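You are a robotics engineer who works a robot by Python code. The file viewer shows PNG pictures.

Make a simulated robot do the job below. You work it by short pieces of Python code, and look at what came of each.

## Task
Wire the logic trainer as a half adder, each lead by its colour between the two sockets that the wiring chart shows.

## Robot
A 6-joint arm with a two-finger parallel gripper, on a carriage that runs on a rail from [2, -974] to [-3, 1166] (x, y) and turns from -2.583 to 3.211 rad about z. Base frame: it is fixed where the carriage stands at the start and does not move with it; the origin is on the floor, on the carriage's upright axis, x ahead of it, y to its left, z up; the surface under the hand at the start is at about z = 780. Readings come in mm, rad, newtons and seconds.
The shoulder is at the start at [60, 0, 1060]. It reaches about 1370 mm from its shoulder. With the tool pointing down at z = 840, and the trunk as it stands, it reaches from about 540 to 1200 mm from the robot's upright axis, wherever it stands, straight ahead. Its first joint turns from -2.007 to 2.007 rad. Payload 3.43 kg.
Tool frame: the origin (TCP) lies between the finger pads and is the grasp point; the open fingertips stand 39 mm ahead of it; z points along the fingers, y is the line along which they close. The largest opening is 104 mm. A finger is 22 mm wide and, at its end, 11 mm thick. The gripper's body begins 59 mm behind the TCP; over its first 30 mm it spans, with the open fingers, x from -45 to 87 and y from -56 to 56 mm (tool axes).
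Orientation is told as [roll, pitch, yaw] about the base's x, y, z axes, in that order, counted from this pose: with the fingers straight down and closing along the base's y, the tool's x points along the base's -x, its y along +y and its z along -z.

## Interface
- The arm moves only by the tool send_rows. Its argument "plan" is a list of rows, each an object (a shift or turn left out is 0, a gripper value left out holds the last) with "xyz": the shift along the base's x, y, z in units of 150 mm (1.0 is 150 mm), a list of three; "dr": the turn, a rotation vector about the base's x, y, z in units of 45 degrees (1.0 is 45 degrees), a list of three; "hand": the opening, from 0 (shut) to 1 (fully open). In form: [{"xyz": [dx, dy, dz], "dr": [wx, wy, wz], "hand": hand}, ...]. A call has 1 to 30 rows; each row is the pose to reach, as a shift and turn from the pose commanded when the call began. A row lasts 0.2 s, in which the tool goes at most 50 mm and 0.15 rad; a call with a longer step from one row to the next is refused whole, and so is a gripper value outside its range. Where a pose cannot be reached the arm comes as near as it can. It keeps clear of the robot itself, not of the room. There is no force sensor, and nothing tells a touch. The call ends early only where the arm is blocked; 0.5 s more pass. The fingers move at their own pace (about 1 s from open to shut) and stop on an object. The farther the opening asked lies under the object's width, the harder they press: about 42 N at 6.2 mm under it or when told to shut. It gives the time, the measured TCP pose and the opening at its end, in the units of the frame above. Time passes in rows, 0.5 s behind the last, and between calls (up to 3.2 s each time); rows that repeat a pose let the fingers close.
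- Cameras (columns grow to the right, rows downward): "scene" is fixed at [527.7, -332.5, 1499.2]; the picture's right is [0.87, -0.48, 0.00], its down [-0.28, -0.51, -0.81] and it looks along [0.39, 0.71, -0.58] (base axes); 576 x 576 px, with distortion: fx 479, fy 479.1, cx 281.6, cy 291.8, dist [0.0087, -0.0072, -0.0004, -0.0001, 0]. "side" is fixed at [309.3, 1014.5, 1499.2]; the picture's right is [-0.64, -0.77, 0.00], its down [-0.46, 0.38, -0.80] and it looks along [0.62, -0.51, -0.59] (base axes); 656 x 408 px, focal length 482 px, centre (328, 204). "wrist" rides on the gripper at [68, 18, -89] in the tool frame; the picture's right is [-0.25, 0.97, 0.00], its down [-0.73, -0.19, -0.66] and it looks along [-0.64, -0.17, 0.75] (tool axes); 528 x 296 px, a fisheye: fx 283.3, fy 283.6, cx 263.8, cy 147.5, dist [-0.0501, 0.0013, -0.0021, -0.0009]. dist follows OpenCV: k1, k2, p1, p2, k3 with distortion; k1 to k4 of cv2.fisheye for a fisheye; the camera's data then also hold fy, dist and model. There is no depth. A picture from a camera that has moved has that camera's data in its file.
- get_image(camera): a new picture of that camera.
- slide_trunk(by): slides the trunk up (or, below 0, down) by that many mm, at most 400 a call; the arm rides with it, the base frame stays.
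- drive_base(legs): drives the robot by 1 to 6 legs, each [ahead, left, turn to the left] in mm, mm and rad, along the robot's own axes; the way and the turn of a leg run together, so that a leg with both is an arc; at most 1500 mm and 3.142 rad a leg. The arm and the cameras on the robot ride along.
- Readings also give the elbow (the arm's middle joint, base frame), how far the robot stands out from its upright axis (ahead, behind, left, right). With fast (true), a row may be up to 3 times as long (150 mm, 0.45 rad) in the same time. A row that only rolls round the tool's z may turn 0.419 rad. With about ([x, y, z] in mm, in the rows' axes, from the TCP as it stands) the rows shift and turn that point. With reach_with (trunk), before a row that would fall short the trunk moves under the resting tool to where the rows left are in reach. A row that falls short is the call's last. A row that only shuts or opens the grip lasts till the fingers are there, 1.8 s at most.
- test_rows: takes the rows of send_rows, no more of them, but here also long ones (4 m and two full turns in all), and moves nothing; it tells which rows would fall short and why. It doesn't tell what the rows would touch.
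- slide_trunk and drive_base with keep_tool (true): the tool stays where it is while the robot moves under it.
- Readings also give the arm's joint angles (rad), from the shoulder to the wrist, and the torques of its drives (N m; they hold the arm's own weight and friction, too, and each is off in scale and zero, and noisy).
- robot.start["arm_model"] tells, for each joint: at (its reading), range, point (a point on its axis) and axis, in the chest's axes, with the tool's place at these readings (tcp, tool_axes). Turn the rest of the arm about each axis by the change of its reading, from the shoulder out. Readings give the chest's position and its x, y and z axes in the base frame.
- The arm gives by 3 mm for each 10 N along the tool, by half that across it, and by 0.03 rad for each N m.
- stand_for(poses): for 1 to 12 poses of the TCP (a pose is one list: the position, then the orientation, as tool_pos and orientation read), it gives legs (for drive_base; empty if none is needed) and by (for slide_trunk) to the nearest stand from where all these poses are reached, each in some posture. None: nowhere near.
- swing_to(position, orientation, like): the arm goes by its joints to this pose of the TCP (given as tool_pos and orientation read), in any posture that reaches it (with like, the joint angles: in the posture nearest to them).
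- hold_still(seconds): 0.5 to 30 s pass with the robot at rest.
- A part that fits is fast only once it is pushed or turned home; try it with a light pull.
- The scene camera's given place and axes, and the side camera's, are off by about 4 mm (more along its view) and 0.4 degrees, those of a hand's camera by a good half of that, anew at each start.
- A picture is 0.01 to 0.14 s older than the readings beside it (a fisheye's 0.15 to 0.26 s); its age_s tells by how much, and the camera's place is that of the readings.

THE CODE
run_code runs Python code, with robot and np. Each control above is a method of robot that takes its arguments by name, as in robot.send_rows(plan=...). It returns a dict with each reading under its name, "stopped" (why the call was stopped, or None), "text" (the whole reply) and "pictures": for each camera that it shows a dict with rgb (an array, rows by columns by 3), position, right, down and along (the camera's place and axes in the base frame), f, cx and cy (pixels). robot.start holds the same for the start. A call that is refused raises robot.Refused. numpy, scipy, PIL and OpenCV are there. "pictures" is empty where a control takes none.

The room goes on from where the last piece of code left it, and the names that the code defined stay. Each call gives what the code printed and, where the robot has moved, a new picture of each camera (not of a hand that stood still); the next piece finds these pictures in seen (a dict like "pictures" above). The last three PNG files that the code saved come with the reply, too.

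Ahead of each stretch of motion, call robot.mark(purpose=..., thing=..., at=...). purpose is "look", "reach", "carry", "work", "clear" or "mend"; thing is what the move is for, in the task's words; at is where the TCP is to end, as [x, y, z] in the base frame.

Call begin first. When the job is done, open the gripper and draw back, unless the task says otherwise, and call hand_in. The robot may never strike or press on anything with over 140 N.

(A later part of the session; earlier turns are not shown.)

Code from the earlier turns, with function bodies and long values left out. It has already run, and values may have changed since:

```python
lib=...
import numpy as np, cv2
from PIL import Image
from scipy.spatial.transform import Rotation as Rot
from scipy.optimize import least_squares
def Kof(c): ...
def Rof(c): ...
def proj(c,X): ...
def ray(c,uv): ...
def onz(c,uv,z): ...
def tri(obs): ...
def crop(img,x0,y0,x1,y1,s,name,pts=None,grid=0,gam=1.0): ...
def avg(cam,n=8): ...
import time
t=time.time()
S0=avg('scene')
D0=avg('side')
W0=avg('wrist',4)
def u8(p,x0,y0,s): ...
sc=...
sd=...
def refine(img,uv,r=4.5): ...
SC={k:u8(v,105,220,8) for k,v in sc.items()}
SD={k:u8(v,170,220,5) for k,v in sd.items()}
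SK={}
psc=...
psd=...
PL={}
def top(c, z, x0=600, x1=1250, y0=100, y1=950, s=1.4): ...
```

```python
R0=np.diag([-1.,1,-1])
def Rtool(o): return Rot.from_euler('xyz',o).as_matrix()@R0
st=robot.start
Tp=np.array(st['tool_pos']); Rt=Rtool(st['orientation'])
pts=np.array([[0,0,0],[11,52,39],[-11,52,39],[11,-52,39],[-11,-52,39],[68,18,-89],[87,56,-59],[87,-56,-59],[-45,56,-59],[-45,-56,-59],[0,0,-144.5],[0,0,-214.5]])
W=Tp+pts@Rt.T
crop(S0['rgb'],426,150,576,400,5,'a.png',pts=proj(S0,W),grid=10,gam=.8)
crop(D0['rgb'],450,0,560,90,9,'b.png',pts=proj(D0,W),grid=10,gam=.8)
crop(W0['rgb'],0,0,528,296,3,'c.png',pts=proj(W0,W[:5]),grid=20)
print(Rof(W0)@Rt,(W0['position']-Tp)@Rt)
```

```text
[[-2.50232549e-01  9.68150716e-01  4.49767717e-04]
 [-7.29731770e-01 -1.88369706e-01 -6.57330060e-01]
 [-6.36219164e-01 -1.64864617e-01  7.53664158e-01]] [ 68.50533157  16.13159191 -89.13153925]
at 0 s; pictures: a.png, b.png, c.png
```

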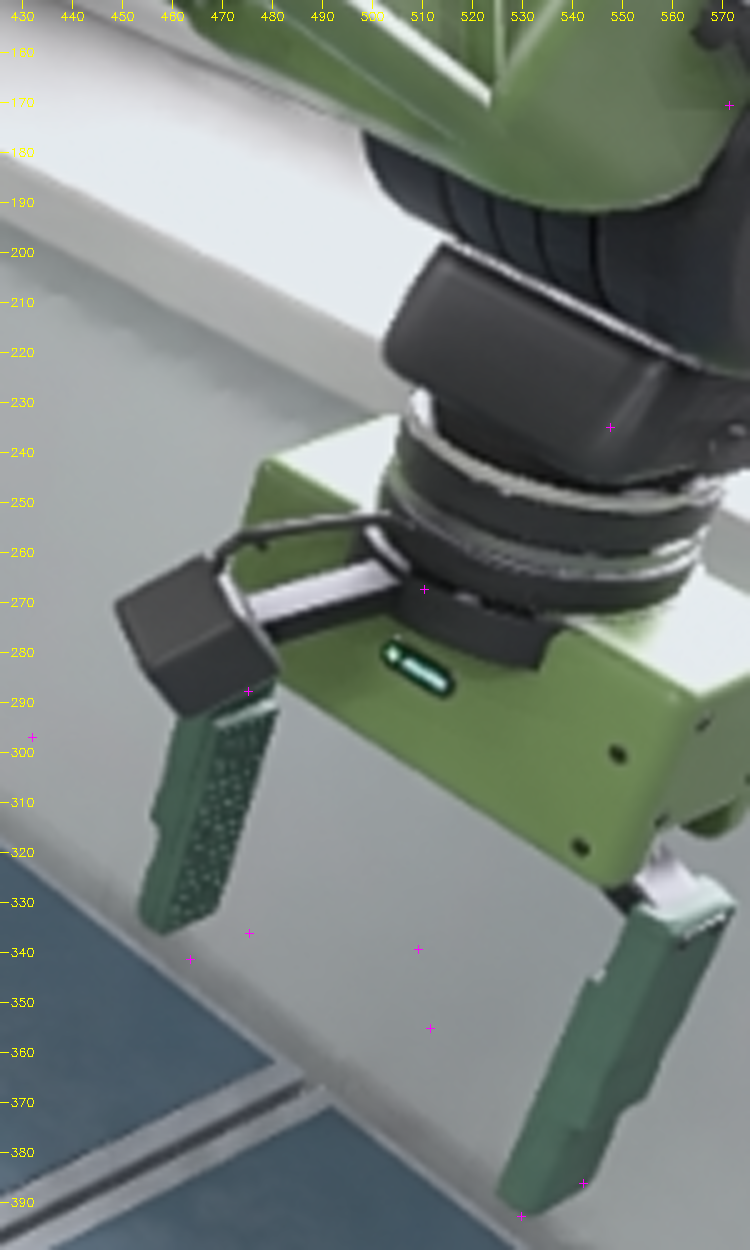

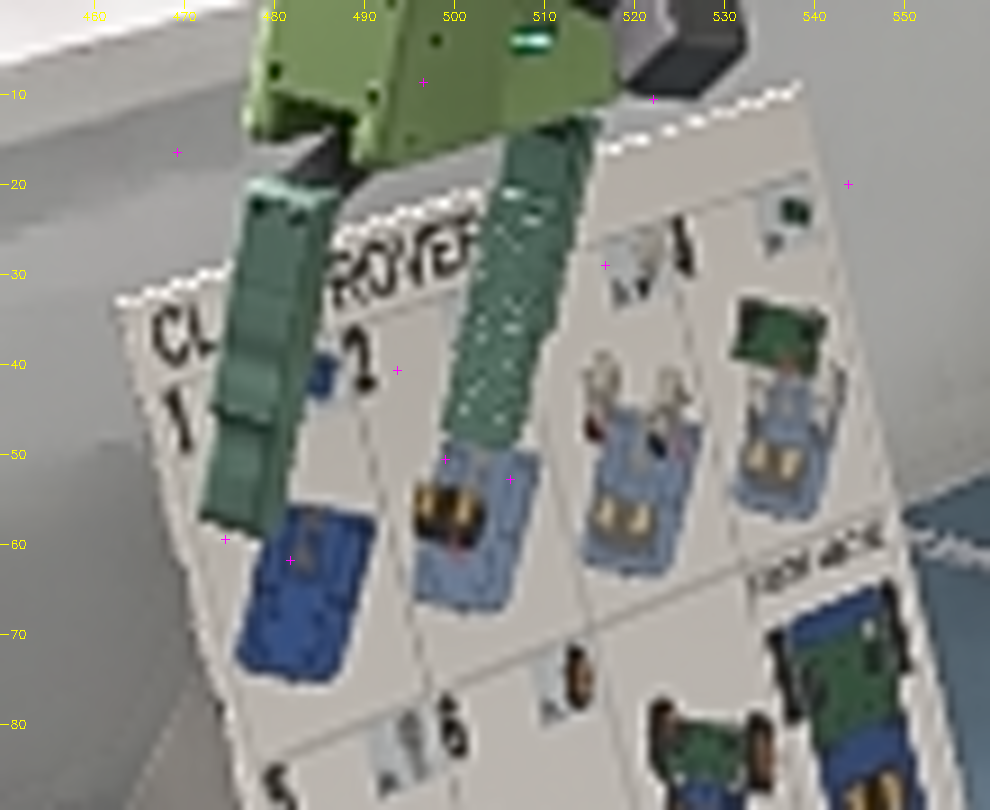

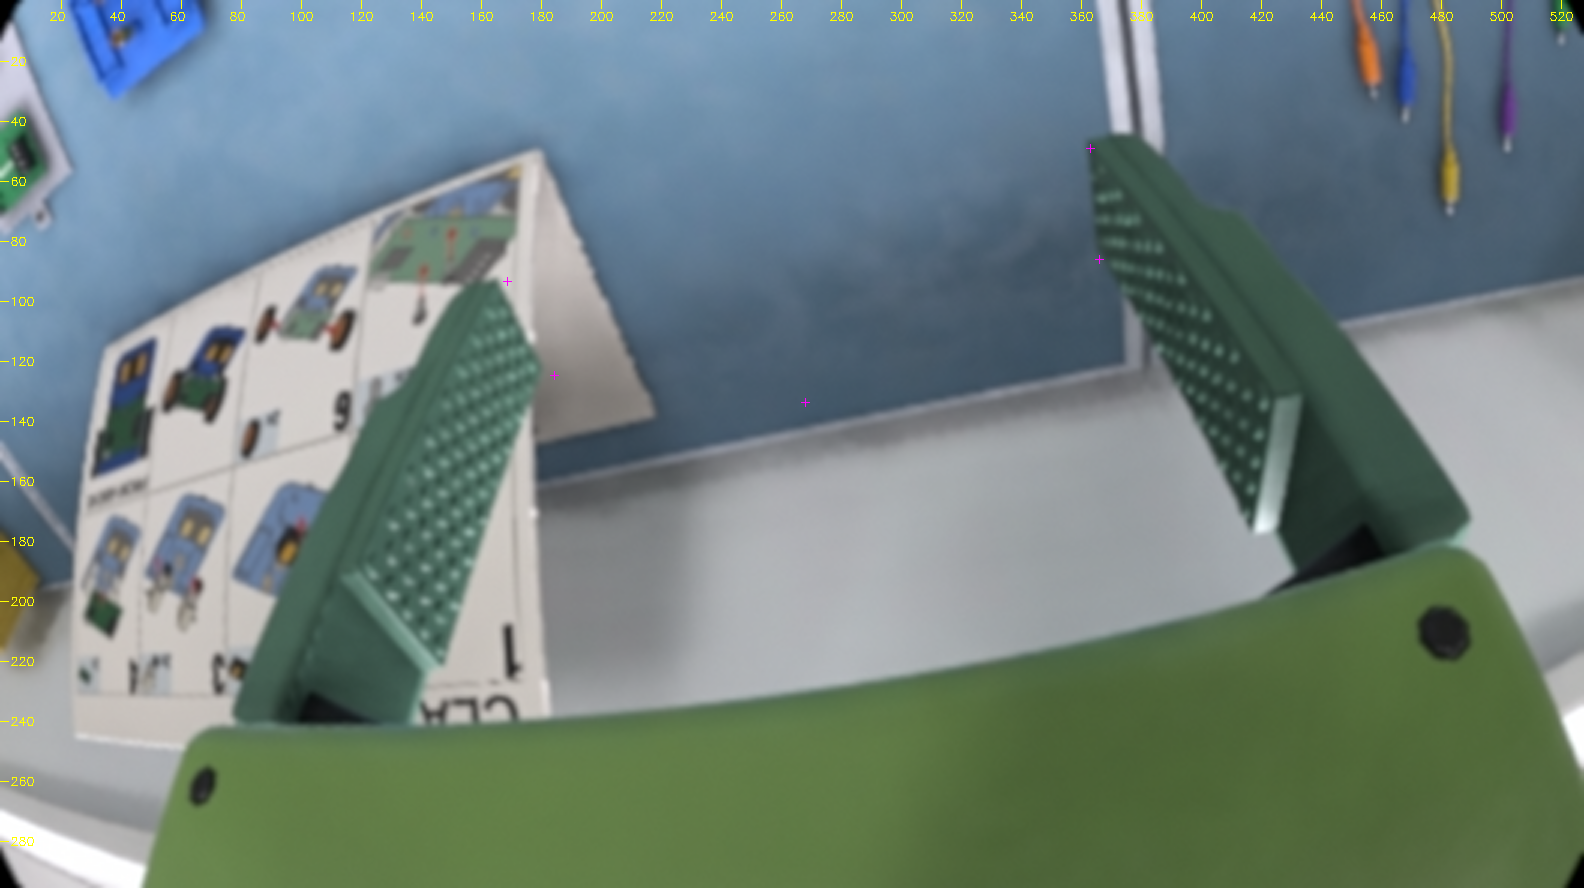

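```python
AM=robot.start['arm_model']
JI=[0,1,3,4,5,6]
def fk(q,chest):
    R=np.eye(3); t=np.zeros(3); pts=[]
    for j,i in enumerate(JI):
        a=np.array(AM['axis'][i]); a/=np.linalg.norm(a); p=np.array(AM['point'][i])
        pts.append(R@p+t+chest)
        Ri=Rot.from_rotvec(a*(q[j]-AM['at'][i])).as_matrix()
        t=t+R@(p-Ri@p); R=R@Ri
    return R@np.array(AM['tcp'])+t+chest, R@np.array(AM['tool_axes']).T, np.array(pts)
def ik(P,Rm,chest,q0):
    def f(q):
        p,R,_=fk(q,chest); return np.r_[(p-P)/200,Rot.from_matrix(R@Rm.T).as_rotvec()]
    s=least_squares(f,q0,method='lm'); return s.x,np.abs(s.fun).max()
def Rgrip(p,n,al):
    p=np.array(p,float); n=np.array(n,float); a=np.radians(al)
    z=np.cos(a)*p+np.sin(a)*n; x=np.sin(a)*p-np.cos(a)*n
    return np.array([x,np.cross(z,x),z]).T
def hv(deg): return np.array([np.cos(np.radians(deg)),np.sin(np.radians(deg)),0])
DN=np.array([0,0,-1.])
def Rpick(az,al=45): return Rgrip(hv(az),DN,al)
def Rins(az,al=45): return Rgrip(DN,hv(az),al)   # az: where the fingers point
from scipy.spatial.transform import Slerp
q00=np.array(AM['at'])[JI]
def sim(keys,chest,q):
    out=[]
    for (P0,Ra),(P1,Rb) in zip(keys[:-1],keys[1:]):
        sl=Slerp([0,1],Rot.from_matrix([Ra,Rb])); n=int(np.ceil((Rot.from_matrix(Rb@Ra.T).magnitude()+.01)/.14))+1; mx=0; m6=9
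        for s in np.linspace(0,1,n+1)[1:]:
            q2,e=ik(P0+(P1-P0)*s,sl(s).as_matrix(),chest,q); mx=max(mx,np.abs(q2-q).max()); q=q2; m6=min(m6,q[4])
        print('  ',np.round(q,2),'maxstep %.2f min q6 %.2f err %.3f'%(mx,m6,e),'elbow',np.round(fk(q,chest)[2][2]))
    return q
def tcp(tip,R): return np.array(tip,float)-39*R[:,2]
for by,bz in [(450,1060),(450,860),(450,700),(550,760)]:
    ch=np.array([0,by,bz]); print(by,bz)
    ks=[(np.array([985,by-80,bz+50.]),R0)]
    for tip,R in [((680,387,795),Rpick(180)),((875,809,850),Rins(90)),((820,590,840),Rpick(-90)),((889,725,850),Rins(90)),((765,193,795),Rpick(191)),((718,815,850),Rins(90)),((720,590,840),Rpick(-90)),((699,732,850),Rins(90)),((855,280,795),Rpick(180)),((739,552,850),Rins(90))]:
        ks.append((tcp(tip,R),R))
    sim(ks,ch,q00)
```

```text
450 1060
   [ 0.08  1.    1.8  -0.06  1.12 -0.03] maxstep 0.08 min q6 1.04 err 0.000 elbow [ 664.  402. 1393.]
   [-0.22  0.95  1.73  1.32  0.79 -2.49] maxstep 0.19 min q6 0.61 err 0.000 elbow [ 636.  577. 1421.]
   [-0.4   0.96  1.76 -0.88  1.01 -0.47] maxstep 0.26 min q6 0.49 err 0.000 elbow [ 605.  679. 1419.]
   [-0.11  0.95  1.73  1.24  0.84 -2.51] maxstep 0.26 min q6 0.49 err 0.000 elbow [ 646.  518. 1421.]
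   [ 0.25  1.08  1.52 -0.32  1.29 -0.23] maxstep 0.19 min q6 0.67 err 0.000 elbow [ 671.  295. 1344.]
   [-0.27  0.86  2.1   1.66  0.75 -2.88] maxstep 0.26 min q6 0.51 err 0.000 elbow [ 594.  601. 1473.]
   [-0.45  0.9   1.98 -0.93  0.92 -0.29] maxstep 0.45 min q6 0.28 err 0.000 elbow [ 573.  698. 1452.]
   [-0.16  0.85  2.18  1.62  0.77 -2.98] maxstep 0.52 min q6 0.25 err 0.000 elbow [ 602.  537. 1481.]
   [ 0.17  1.16  1.26 -0.12  1.49 -0.11] maxstep 0.25 min q6 0.55 err 0.000 elbow [ 702.  338. 1291.]
   [ 0.11  0.86  2.1   1.28  0.82 -2.89] maxstep 0.23 min q6 0.63 err 0.000 elbow [ 611.  387. 1473.]
450 860
   [ 0.08  0.76  1.8  -0.06  1.38 -0.04] maxstep 0.07 min q6 1.09 err 0.000 elbow [ 565.  410. 1330.]
   [-0.22  0.73  1.69  1.1   0.89 -2.16] maxstep 0.16 min q6 0.82 err 0.000 elbow [ 543.  557. 1343.]
   [-0.4   0.73  1.72 -0.78  1.19 -0.69] maxstep 0.18 min q6 0.76 err 0.000 elbow [ 516.  642. 1343.]
   [-0.11  0.73  1.69  1.04  0.95 -2.2 ] maxstep 0.18 min q6 0.77 err 0.000 elbow [ 552.  507. 1343.]
   [ 0.25  0.86  1.51 -0.31  1.51 -0.3 ] maxstep 0.15 min q6 0.89 err 0.000 elbow [ 598.  314. 1272.]
   [-0.27  0.59  2.05  1.32  0.78 -2.42] maxstep 0.19 min q6 0.71 err 0.000 elbow [ 465.  564. 1409.]
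   [-0.45  0.64  1.94 -0.79  1.12 -0.56] maxstep 0.23 min q6 0.58 err 0.000 elbow [ 465.  646. 1385.]
   [-0.16  0.56  2.13  1.28  0.82 -2.5 ] maxstep 0.23 min q6 0.57 err 0.000 elbow [ 458.  514. 1422.]
   [ 0.17  0.97  1.25 -0.12  1.7  -0.14] maxstep 0.19 min q6 0.75 err 0.000 elbow [ 645.  348. 1214.]
   [ 0.11  0.59  2.05  1.04  0.95 -2.51] maxstep 0.18 min q6 0.86 err 0.000 elbow [ 477.  402. 1409.]
450 700
   [ 0.08  0.6   1.7  -0.06  1.63 -0.06] maxstep 0.10 min q6 1.12 err 0.000 elbow [ 485.  416. 1244.]
   [-0.22  0.6   1.56  0.94  1.03 -1.88] maxstep 0.14 min q6 1.01 err 0.000 elbow [ 476.  542. 1245.]
   [-0.4   0.59  1.6  -0.73  1.38 -0.87] maxstep 0.15 min q6 1.00 err 0.000 elbow [ 449.  614. 1248.]
   [-0.11  0.6   1.56  0.91  1.09 -1.94] maxstep 0.14 min q6 1.03 err 0.000 elbow [ 483.  499. 1245.]
   [ 0.25  0.73  1.41 -0.31  1.73 -0.37] maxstep 0.13 min q6 1.09 err 0.000 elbow [ 541.  328. 1182.]
   [-0.27  0.41  1.92  1.06  0.89 -2.04] maxstep 0.15 min q6 0.89 err 0.000 elbow [ 367.  537. 1314.]
   [-0.45  0.48  1.82 -0.72  1.33 -0.76] maxstep 0.17 min q6 0.84 err 0.000 elbow [ 383.  606. 1291.]
   [-0.16  0.37  2.    1.04  0.95 -2.13] maxstep 0.17 min q6 0.85 err 0.000 elbow [ 349.  496. 1326.]
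   [ 0.17  0.85  1.14 -0.13  1.93 -0.17] maxstep 0.16 min q6 0.94 err 0.000 elbow [ 602.  355. 1119.]
   [ 0.11  0.41  1.92  0.89  1.13 -2.22] maxstep 0.15 min q6 1.09 err 0.000 elbow [ 377.  414. 1314.]
550 760
   [ 0.2   0.67  1.71 -0.14  1.54 -0.14] maxstep 0.09 min q6 1.11 err 0.000 elbow [ 514.  457. 1273.]
   [-0.1   0.62  1.66  0.96  1.03 -2.07] maxstep 0.14 min q6 0.99 err 0.000 elbow [ 498.  593. 1294.]
   [-0.28  0.6   1.74 -0.81  1.22 -0.83] maxstep 0.15 min q6 0.92 err 0.000 elbow [ 470.  668. 1304.]
   [ 0.01  0.63  1.63  0.91  1.1  -2.11] maxstep 0.15 min q6 0.93 err 0.000 elbow [ 506.  548. 1288.]
   [ 0.35  0.82  1.36 -0.38  1.66 -0.44] maxstep 0.13 min q6 1.07 err 0.000 elbow [ 562.  366. 1199.]
   [-0.13  0.45  2.02  1.09  0.91 -2.25] maxstep 0.15 min q6 0.89 err 0.000 elbow [ 399.  594. 1361.]
   [-0.32  0.49  1.96 -0.82  1.15 -0.72] maxstep 0.18 min q6 0.77 err 0.000 elbow [ 409.  666. 1346.]
   [-0.    0.42  2.08  1.03  0.97 -2.33] maxstep 0.18 min q6 0.76 err 0.000 elbow [ 386.  551. 1370.]
   [ 0.27  0.92  1.11 -0.2   1.87 -0.25] maxstep 0.16 min q6 0.94 err 0.000 elbow [ 618.  395. 1139.]
   [ 0.26  0.49  1.94  0.85  1.14 -2.37] maxstep 0.15 min q6 1.08 err 0.000 elbow [ 414.  458. 1347.]
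at 0 s; pictures: none, as the robot has not moved
```

```python
for by,bz in [(350,860),(350,760),(450,760),(250,800)]:
    ch=np.array([0,by,bz]); print(by,bz)
    ks=[(np.array([985,by-80,bz+50.]),R0)]
    for tip,R in [((680,387,795),Rpick(180)),((830,400,1100),Rot.from_euler('y',-.5).as_matrix()@Rpick(180)),((820,560,1160),R0),((875,809,850),Rins(0)),((820,590,840),Rpick(-90)),((889,725,850),Rins(90)),((765,193,795),Rpick(191)),((750,560,1160),R0),((718,815,850),Rins(0)),((720,590,840),Rpick(-90)),((699,732,850),Rins(90)),((855,280,795),Rpick(180)),((714,633,850),Rins(0))]:
        ks.append((tcp(tip,R),R))
    sim(ks,ch,q00)
print(Rot.from_euler('y',-.785).as_matrix()@Rpick(180))
```

```text
350 860
   [-0.05  0.75  1.8   0.03  1.37  0.03] maxstep 0.07 min q6 1.08 err 0.000 elbow [ 566.  373. 1331.]
   [-0.06  0.53  1.33  0.02  1.56  0.06] maxstep 0.12 min q6 1.41 err 0.000 elbow [ 448.  373. 1432.]
   [-0.27  0.43  1.36 -0.    1.35  0.27] maxstep 0.06 min q6 1.35 err 0.000 elbow [ 378.  438. 1468.]
   [-0.63  0.68  1.81 -1.64  0.43  2.12] maxstep 0.52 min q6 0.38 err 0.000 elbow [ 441.  625. 1368.]
   [-0.5   0.78  1.6  -0.7   1.29 -0.68] maxstep 0.33 min q6 0.38 err 0.000 elbow [ 512.  600. 1320.]
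   [-0.23  0.75  1.64  1.08  0.89 -2.12] maxstep 0.18 min q6 0.77 err 0.000 elbow [ 550.  466. 1334.]
   [ 0.14  0.84  1.56 -0.23  1.5  -0.22] maxstep 0.15 min q6 0.85 err 0.000 elbow [ 601.  275. 1284.]
   [-0.3   0.33  1.53 -0.    1.29  0.3 ] maxstep 0.11 min q6 1.29 err 0.000 elbow [ 315.  428. 1498.]
   [-0.77  0.57  2.09 -1.81  0.53  2.45] maxstep 0.58 min q6 0.40 err 0.000 elbow [ 356.  637. 1415.]
   [-0.57  0.69  1.83 -0.69  1.21 -0.56] maxstep 0.33 min q6 0.40 err 0.000 elbow [ 460.  604. 1364.]
   [-0.31  0.57  2.08  1.36  0.76 -2.44] maxstep 0.24 min q6 0.56 err 0.000 elbow [ 455.  475. 1414.]
   [ 0.07  0.95  1.29 -0.05  1.68 -0.06] maxstep 0.20 min q6 0.70 err 0.000 elbow [ 646.  308. 1224.]
   [-0.54  0.48  2.33 -2.34  0.53  2.81] maxstep 0.93 min q6 0.15 err 0.000 elbow [ 370.  535. 1450.]
350 760
   [-0.05  0.65  1.75  0.03  1.53  0.03] maxstep 0.08 min q6 1.11 err 0.000 elbow [ 514.  371. 1281.]
   [-0.06  0.52  1.14  0.02  1.77  0.06] maxstep 0.16 min q6 1.57 err 0.000 elbow [ 440.  373. 1337.]
   [-0.27  0.43  1.15 -0.    1.57  0.27] maxstep 0.06 min q6 1.57 err 0.000 elbow [ 376.  437. 1369.]
   [-0.63  0.58  1.75 -1.29  0.45  1.73] maxstep 0.47 min q6 0.45 err 0.000 elbow [ 399.  595. 1311.]
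   [-0.5   0.69  1.54 -0.68  1.41 -0.78] maxstep 0.30 min q6 0.44 err 0.000 elbow [ 476.  579. 1263.]
   [-0.23  0.66  1.57  0.98  0.97 -1.95] maxstep 0.16 min q6 0.91 err 0.000 elbow [ 508.  456. 1276.]
   [ 0.14  0.75  1.51 -0.23  1.64 -0.25] maxstep 0.14 min q6 0.96 err 0.000 elbow [ 561.  280. 1232.]
   [-0.3   0.32  1.33 -0.    1.5   0.3 ] maxstep 0.10 min q6 1.50 err 0.000 elbow [ 308.  425. 1401.]
   [-0.77  0.45  2.01 -1.48  0.52  2.07] maxstep 0.47 min q6 0.48 err 0.000 elbow [ 307.  590. 1360.]
   [-0.57  0.59  1.76 -0.66  1.34 -0.67] maxstep 0.29 min q6 0.47 err 0.000 elbow [ 416.  576. 1308.]
   [-0.31  0.46  2.01  1.18  0.82 -2.18] maxstep 0.20 min q6 0.72 err 0.000 elbow [ 390.  455. 1359.]
   [ 0.07  0.87  1.24 -0.05  1.82 -0.06] maxstep 0.18 min q6 0.80 err 0.000 elbow [ 616.  310. 1169.]
   [-0.54  0.34  2.25 -1.95  0.4   2.38] maxstep 0.67 min q6 0.24 err 0.000 elbow [ 293.  489. 1396.]
450 760
   [ 0.08  0.65  1.74 -0.06  1.53 -0.05] maxstep 0.08 min q6 1.11 err 0.000 elbow [ 514.  414. 1280.]
   [ 0.06  0.52  1.14 -0.02  1.77 -0.06] maxstep 0.16 min q6 1.57 err 0.000 elbow [ 440.  427. 1337.]
   [-0.14  0.39  1.21 -0.    1.54  0.14] maxstep 0.06 min q6 1.54 err 0.000 elbow [ 364.  494. 1380.]
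   [-0.51  0.52  1.87 -1.49  0.36  1.86] maxstep 0.64 min q6 0.36 err 0.000 elbow [ 394.  639. 1335.]
   [-0.4   0.64  1.65 -0.74  1.31 -0.8 ] maxstep 0.37 min q6 0.34 err 0.000 elbow [ 473.  623. 1287.]
   [-0.11  0.64  1.62  0.96  1.03 -2.04] maxstep 0.15 min q6 0.93 err 0.000 elbow [ 507.  502. 1285.]
   [ 0.25  0.78  1.45 -0.31  1.64 -0.34] maxstep 0.13 min q6 1.01 err 0.000 elbow [ 561.  323. 1220.]
   [-0.16  0.28  1.38 -0.    1.48  0.16] maxstep 0.10 min q6 1.48 err 0.000 elbow [ 293.  487. 1410.]
   [-0.65  0.39  2.15 -1.71  0.45  2.22] maxstep 0.61 min q6 0.38 err 0.000 elbow [ 301.  634. 1382.]
   [-0.45  0.53  1.88 -0.74  1.25 -0.69] maxstep 0.35 min q6 0.37 err 0.000 elbow [ 412.  620. 1330.]
   [-0.16  0.43  2.06  1.12  0.89 -2.26] maxstep 0.19 min q6 0.74 err 0.000 elbow [ 387.  503. 1367.]
   [ 0.17  0.89  1.19 -0.13  1.84 -0.16] maxstep 0.17 min q6 0.87 err 0.000 elbow [ 617.  353. 1159.]
   [-0.37  0.29  2.34 -2.3   0.35  2.6 ] maxstep 1.06 min q6 0.14 err 0.000 elbow [ 287.  537. 1408.]
250 800
   [-0.17  0.7   1.74  0.12  1.48  0.11] maxstep 0.07 min q6 1.10 err 0.000 elbow [ 534.  331. 1298.]
   [-0.18  0.54  1.19  0.05  1.7   0.18] maxstep 0.15 min q6 1.51 err 0.000 elbow [ 447.  319. 1369.]
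   [-0.39  0.48  1.14 -0.    1.52  0.39] maxstep 0.06 min q6 1.52 err 0.000 elbow [ 392.  386. 1391.]
   [-0.72  0.69  1.62 -1.22  0.52  1.73] maxstep 0.37 min q6 0.52 err 0.000 elbow [ 416.  563. 1303.]
   [-0.6   0.79  1.41 -0.63  1.47 -0.73] maxstep 0.27 min q6 0.51 err 0.000 elbow [ 491.  544. 1254.]
   [-0.34  0.73  1.53  1.03  0.89 -1.92] maxstep 0.17 min q6 0.85 err 0.000 elbow [ 526.  416. 1284.]
   [ 0.03  0.78  1.56 -0.15  1.58 -0.16] maxstep 0.15 min q6 0.87 err 0.000 elbow [ 577.  237. 1259.]
   [-0.42  0.37  1.33 -0.    1.44  0.42] maxstep 0.11 min q6 1.44 err 0.000 elbow [ 328.  371. 1426.]
   [-0.87  0.57  1.88 -1.39  0.58  2.06] maxstep 0.39 min q6 0.54 err 0.000 elbow [ 327.  565. 1355.]
   [-0.67  0.69  1.64 -0.6   1.4  -0.62] maxstep 0.26 min q6 0.53 err 0.000 elbow [ 433.  544. 1303.]
   [-0.44  0.54  1.96  1.29  0.73 -2.18] maxstep 0.23 min q6 0.64 err 0.000 elbow [ 416.  418. 1369.]
   [-0.03  0.9   1.27  0.02  1.76  0.03] maxstep 0.20 min q6 0.71 err 0.000 elbow [ 628.  267. 1194.]
   [-0.68  0.44  2.17 -1.83  0.48  2.38] maxstep 0.55 min q6 0.30 err 0.000 elbow [ 323.  462. 1403.]
[[-9.99999921e-01  8.66300780e-17 -3.98163387e-04]
 [ 8.65956056e-17  1.00000000e+00  8.65956056e-17]
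 [ 3.98163387e-04  8.65611196e-17 -9.99999921e-01]]
at 0 s; pictures: none, as the robot has not moved
```

```python
from scipy.interpolate import PchipInterpolator
ST={}; LOG=[]; VIEWS={}
def upd(r):
    ST['r']=r; ST['P']=np.array(r['tool_pos']); ST['R']=Rtool(r['orientation']); ST['open']=r['opening']
    LOG.append({k:v for k,v in r.items() if k not in('pictures','text')})
def sync(): ST['cP']=ST['P'].copy(); ST['cR']=ST['R'].copy()
def show():
    r=ST['r']; print('t',r['t'],'P',ST['P'],'err',np.round(ST['P']-ST['cP'],1),'rot err',np.round(Rot.from_matrix(ST['R']@ST['cR'].T).as_rotvec(),4),'open',r['opening'],'stopped',r['stopped']); print('   q',r['joint angles'],'tq',r['joint torques'])
def plan(wps,v=42,w=.135,ease=True):
    # wps: (P,R,hand or None[,v]) ; a smooth path through them, as a list of (P,R,hand)
    Ps=[ST['cP']]+[np.array(a[0],float) for a in wps]; Rs=[ST['cR']]+[a[1] for a in wps]
    T=[0]
    for i,a in enumerate(wps):
        vv=a[3] if len(a)>3 else v
        T.append(T[-1]+max(np.linalg.norm(Ps[i+1]-Ps[i])/vv,Rot.from_matrix(Rs[i+1]@Rs[i].T).magnitude()/w,.5))
    T=np.array(T); f=PchipInterpolator(T,np.array(Ps)); sl=Slerp(T,Rot.from_matrix(Rs))
    n=int(np.ceil(T[-1]))
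    while True:
        ts=np.linspace(0,T[-1],n+1); PP=f(ts); RR=sl(np.clip(ts,0,T[-1]))
        if np.linalg.norm(np.diff(PP,axis=0),axis=1).max()<49 and max((RR[i+1]*RR[i].inv()).magnitude() for i in range(n))<.147: break
        n+=1
    out=[]
    for i in range(1,n+1):
        k=min(max(np.searchsorted(T,ts[i]-1e-9)-1,0),len(wps)-1); out.append((PP[i],RR[i].as_matrix(),wps[k][2]))
    return out
def torows(path):
    rows=[]
    for P,R,h in path:
        d={'xyz':[float(x) for x in (P-ST['cP'])/150],'dr':[float(x) for x in Rot.from_matrix(R@ST['cR'].T).as_rotvec()/(np.pi/4)]}
        if h is not None: d['hand']=float(h)
        rows.append(d)
    return rows
def run(path,quiet=False):
    while path:
        part,path=path[:30],path[30:]
        r=robot.send_rows(plan=torows(part)); upd(r)
        ST['cP']=part[-1][0].copy(); ST['cR']=part[-1][1].copy()
        if r['stopped']:
            print(r['text']); sync(); break
    if not quiet: show()
    return r
def move(wps,**k): return run(plan(wps,**k))
def snap(name,cams=('wrist',),n=4):
    V={'P':ST['P'].copy(),'R':ST['R'].copy(),'open':ST['open']}
    for c in cams: V[c]=avg(c,n)
    VIEWS[name]=V; return V
upd(robot.start); sync(); VIEWS['v0']={'P':ST['P'].copy(),'R':ST['R'].copy(),'open':ST['open'],'wrist':W0,'scene':S0,'side':D0}
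robot.mark(purpose='reach',thing='red lead, near plug',at=[712,387,815])
r=robot.drive_base(legs=[[0,300,0]]); upd(r); sync(); print(r['text'])
snap('v1',('wrist','scene','side'))
move([((770,387,1140),Rpick(182),.32)])
V=snap('v2',('wrist','scene','side'))
crop(V['wrist']['rgb'],0,0,528,296,3,'a.png',grid=20)
crop(VIEWS['v1']['wrist']['rgb'],0,0,528,296,3,'b.png',grid=20)
```

```text
t: 2.5
tool_pos: [983.4, 220.0, 1110.7]
orientation: [0.001, -0.001, -0.005]
opening: 103.9
joint angles: [0.087, 0.766, 0.0, 1.353, 0.0, 1.023, -0.087]
joint torques: [-1.41, -47.95, 0.01, -21.05, 0.55, 0.2, 0.21]
elbow: [568.4, 261.5, 1522.5]
trunk travel left (down, up): [-675.0, 315.0]
robot x, y, heading: [0.8, 306.4, -0.007]
stands out: [1044.0, 303.0, 1092.0, 1510.0]
chest position: [-2.0, 305.8, 1059.8]
chest axes: [[1.0, -0.004, -0.0001], [0.004, 1.0, 0.0], [0.0001, 0.0, 1.0]]
t 4.4 P [ 769.1  387.9 1139.6] err [-0.9  0.9 -0.4] rot err [-0.0008  0.0016  0.0068] open 33.2 stopped None
   q [-0.106, 0.71, 0.0, 1.562, 0.044, 1.655, 0.047] tq [-3.66, -45.12, -0.07, -17.87, 0.63, 1.45, 0.3]
at 4 s; pictures: scene, wrist, side, a.png, b.png
```

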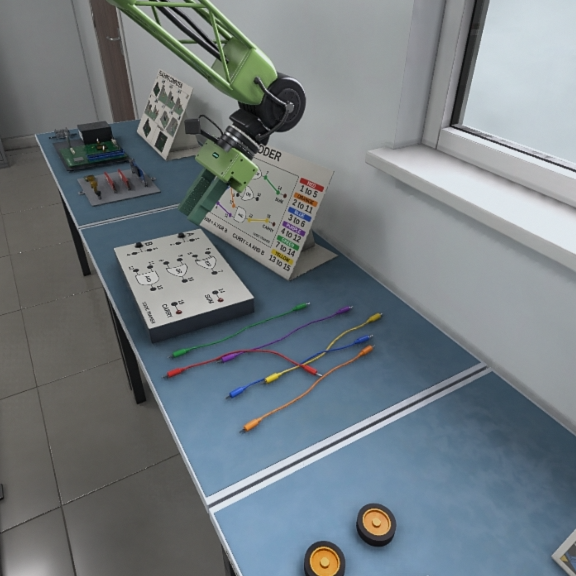

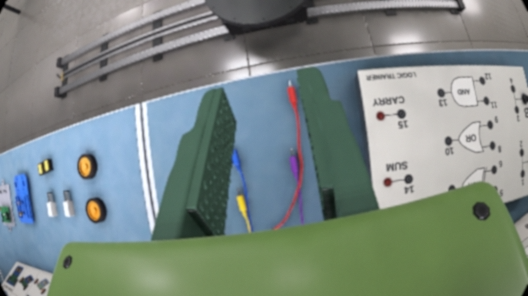

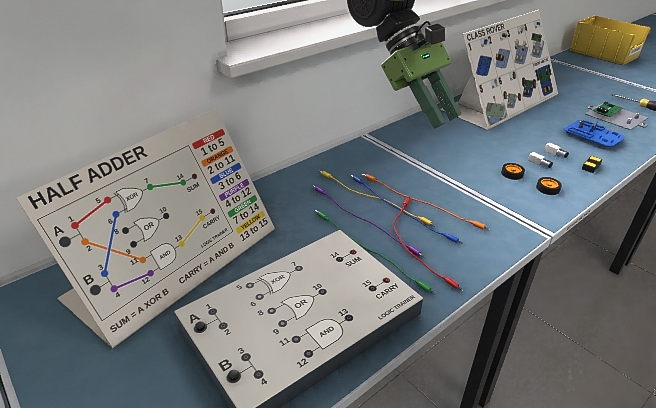

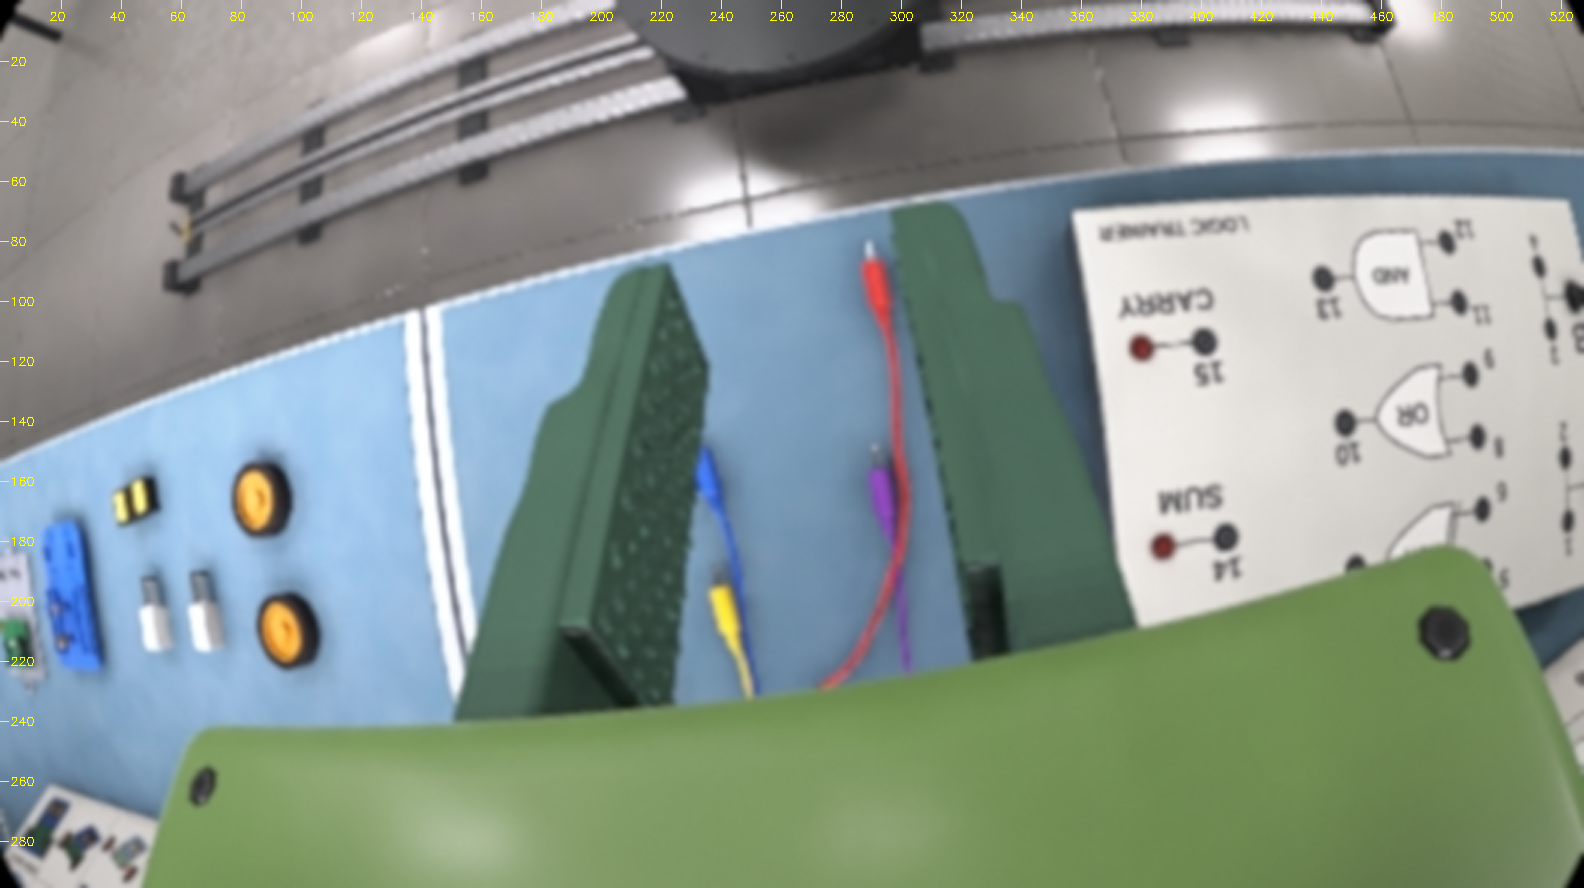

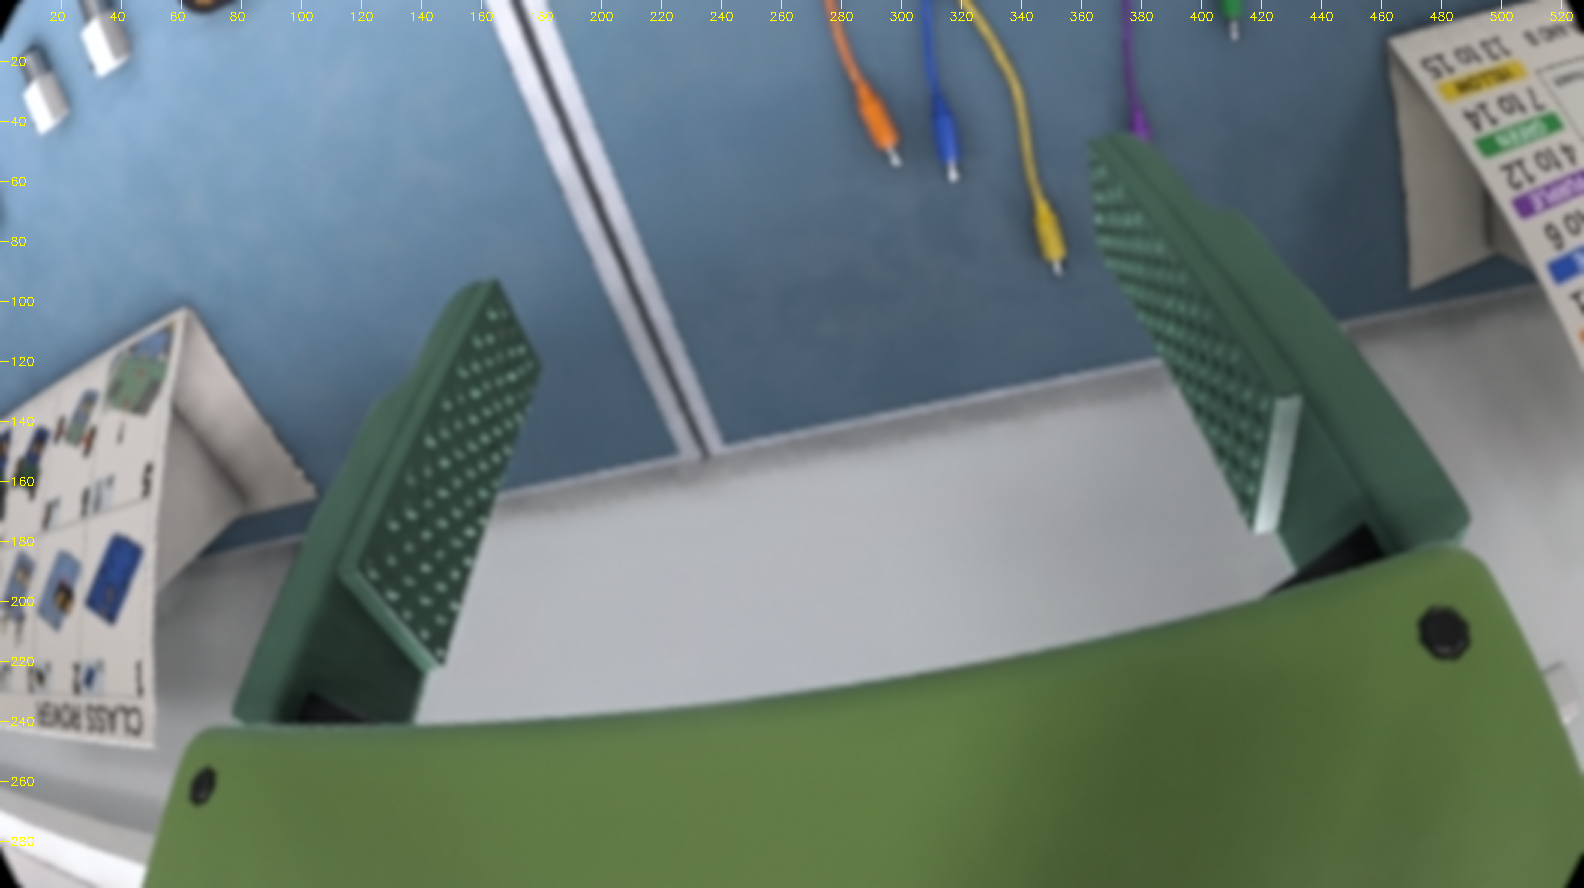

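```python
r=robot.slide_trunk(by=-250); upd(r); ST['cP']=ST['cP']+[0,0,-250]; show(); print(r['text'])
V=snap('v3',('wrist','scene','side'))
for k,V in VIEWS.items():
    c=V['wrist']; print(k,np.round((c['position']-V['P'])@V['R'],2),np.round(Rof(c)@V['R'],4).tolist())
crop(V['wrist']['rgb'],0,0,528,296,3,'a.png',grid=20)
for l in LOG:
    q=np.array(l['joint angles'])[JI]; p,R,_=fk(q,np.zeros(3)); C=np.array(l['chest axes']).T
    print(np.round(C@p+l['chest position']-np.array(l['tool_pos']),1),np.round(Rot.from_matrix(C@R@Rtool(l['orientation']).T).as_rotvec(),4))
```

```text
t 8.0 P [769.8 388.  889.6] err [-0.2  1.  -0.4] rot err [-0.0009  0.0056  0.0048] open 33.2 stopped None
   q [-0.106, 0.712, 0.0, 1.562, 0.045, 1.655, 0.047] tq [-1.49, -43.94, 0.23, -17.11, 0.65, 1.32, 0.24]
t: 8.0
tool_pos: [769.8, 388.0, 889.6]
orientation: [-0.001, 0.791, 0.039]
opening: 33.2
joint angles: [-0.106, 0.712, 0.0, 1.562, 0.045, 1.655, 0.047]
joint torques: [-1.49, -43.94, 0.23, -17.11, 0.65, 1.32, 0.24]
elbow: [543.2, 354.4, 1303.5]
trunk travel left (down, up): [-425.0, 565.0]
robot x, y, heading: [0.7, 306.8, -0.007]
stands out: [983.0, 303.0, 1092.0, 1510.0]
chest position: [-0.1, 305.8, 813.1]
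chest axes: [[1.0, -0.004, 0.0], [0.004, 1.0, 0.0], [0.0, 0.0, 1.0]]
v0 [ 68.51  16.13 -89.13] [[-0.2502, 0.9682, 0.0004], [-0.7297, -0.1884, -0.6573], [-0.6362, -0.1649, 0.7537]]
v1 [ 67.21  18.95 -89.15] [[-0.2521, 0.9678, 0.0004], [-0.7294, -0.1896, -0.6574], [-0.636, -0.166, 0.7536]]
v2 [ 66.94  17.36 -89.52] [[-0.253, 0.9675, -0.0008], [-0.7293, -0.1912, -0.657], [-0.6358, -0.1657, 0.7538]]
v3 [ 68.26  19.34 -88.57] [[-0.2518, 0.9678, -0.0004], [-0.7282, -0.1898, -0.6585], [-0.6375, -0.1655, 0.7525]]
[-0.6  0.4  0. ] [ 0.     -0.0007  0.0012]
[-0.7  1.3 -0.6] [-0.001   0.0014  0.0012]
[-0.7 -0.3  0.1] [ 0.0015 -0.0003 -0.0015]
[0.4 0.  2.2] [ 0.0019 -0.0025  0.0002]
at 8 s; pictures: scene, wrist, side, a.png
```

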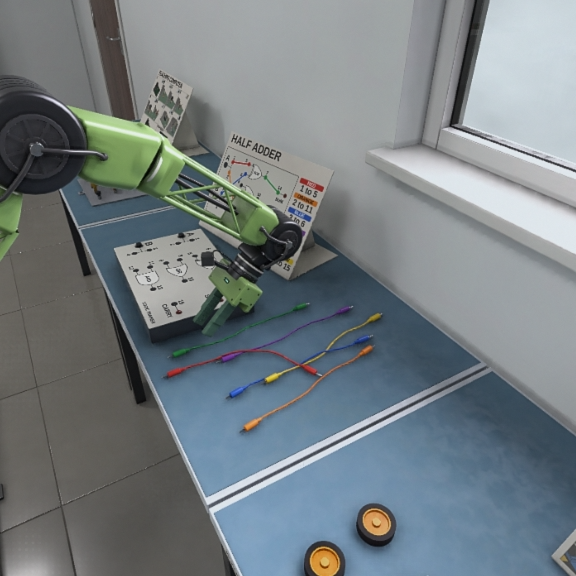

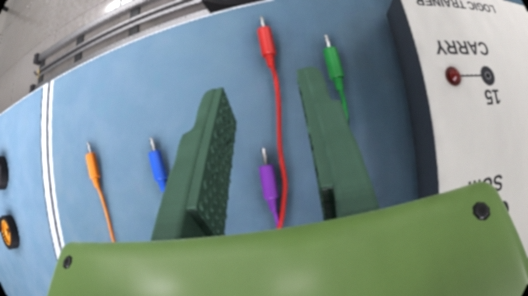

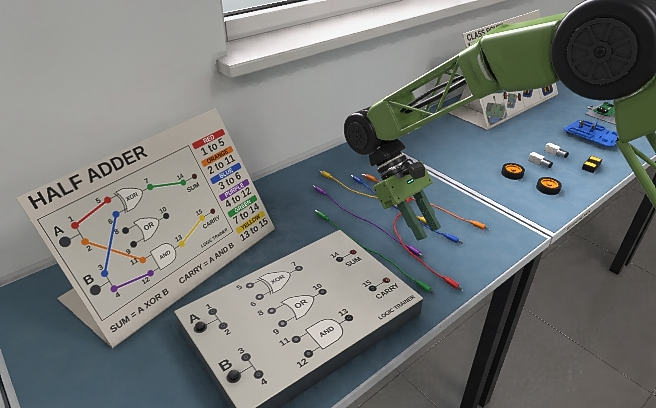

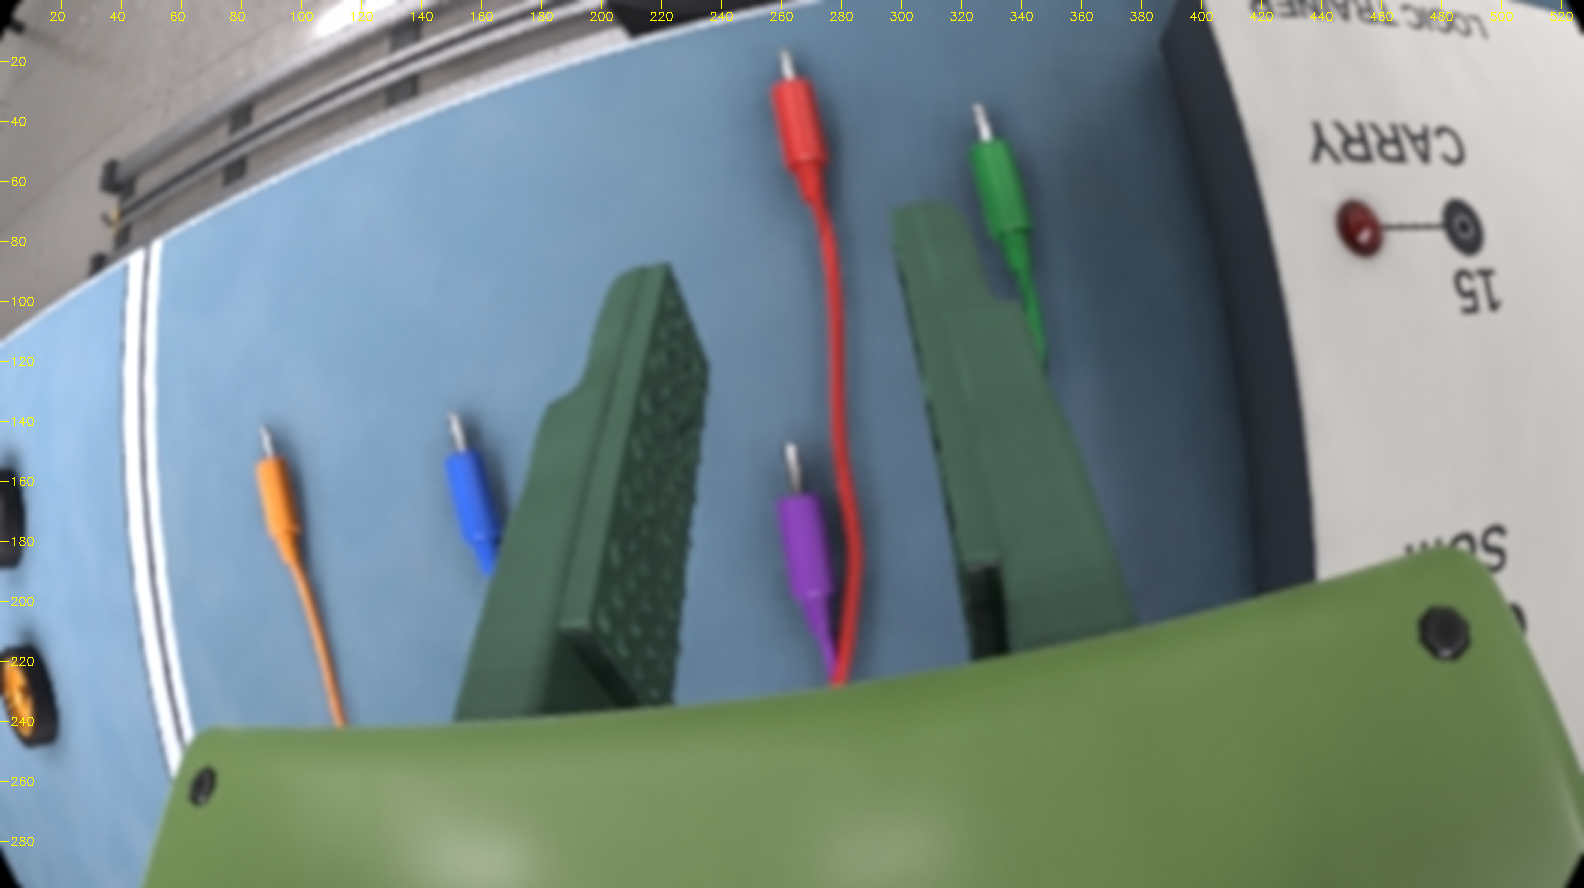

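```python
c=VIEWS['v3']['wrist']
a=crop(c['rgb'],245,5,355,105,10,'a.png',grid=10)
b=crop(c['rgb'],245,135,305,235,10,None,grid=10); d=crop(c['rgb'],435,50,505,150,10,None,grid=10)
Image.fromarray(np.hstack([b,d])).save('b.png')
a=crop(VIEWS['v3']['side']['rgb'],370,165,450,245,10,None,grid=10,gam=.8); b=crop(VIEWS['v3']['scene']['rgb'],185,260,265,340,10,None,grid=10,gam=.8)
Image.fromarray(np.hstack([a,b])).save('c.png')
```

```text
at 8 s; pictures: a.png, b.png, c.png
```

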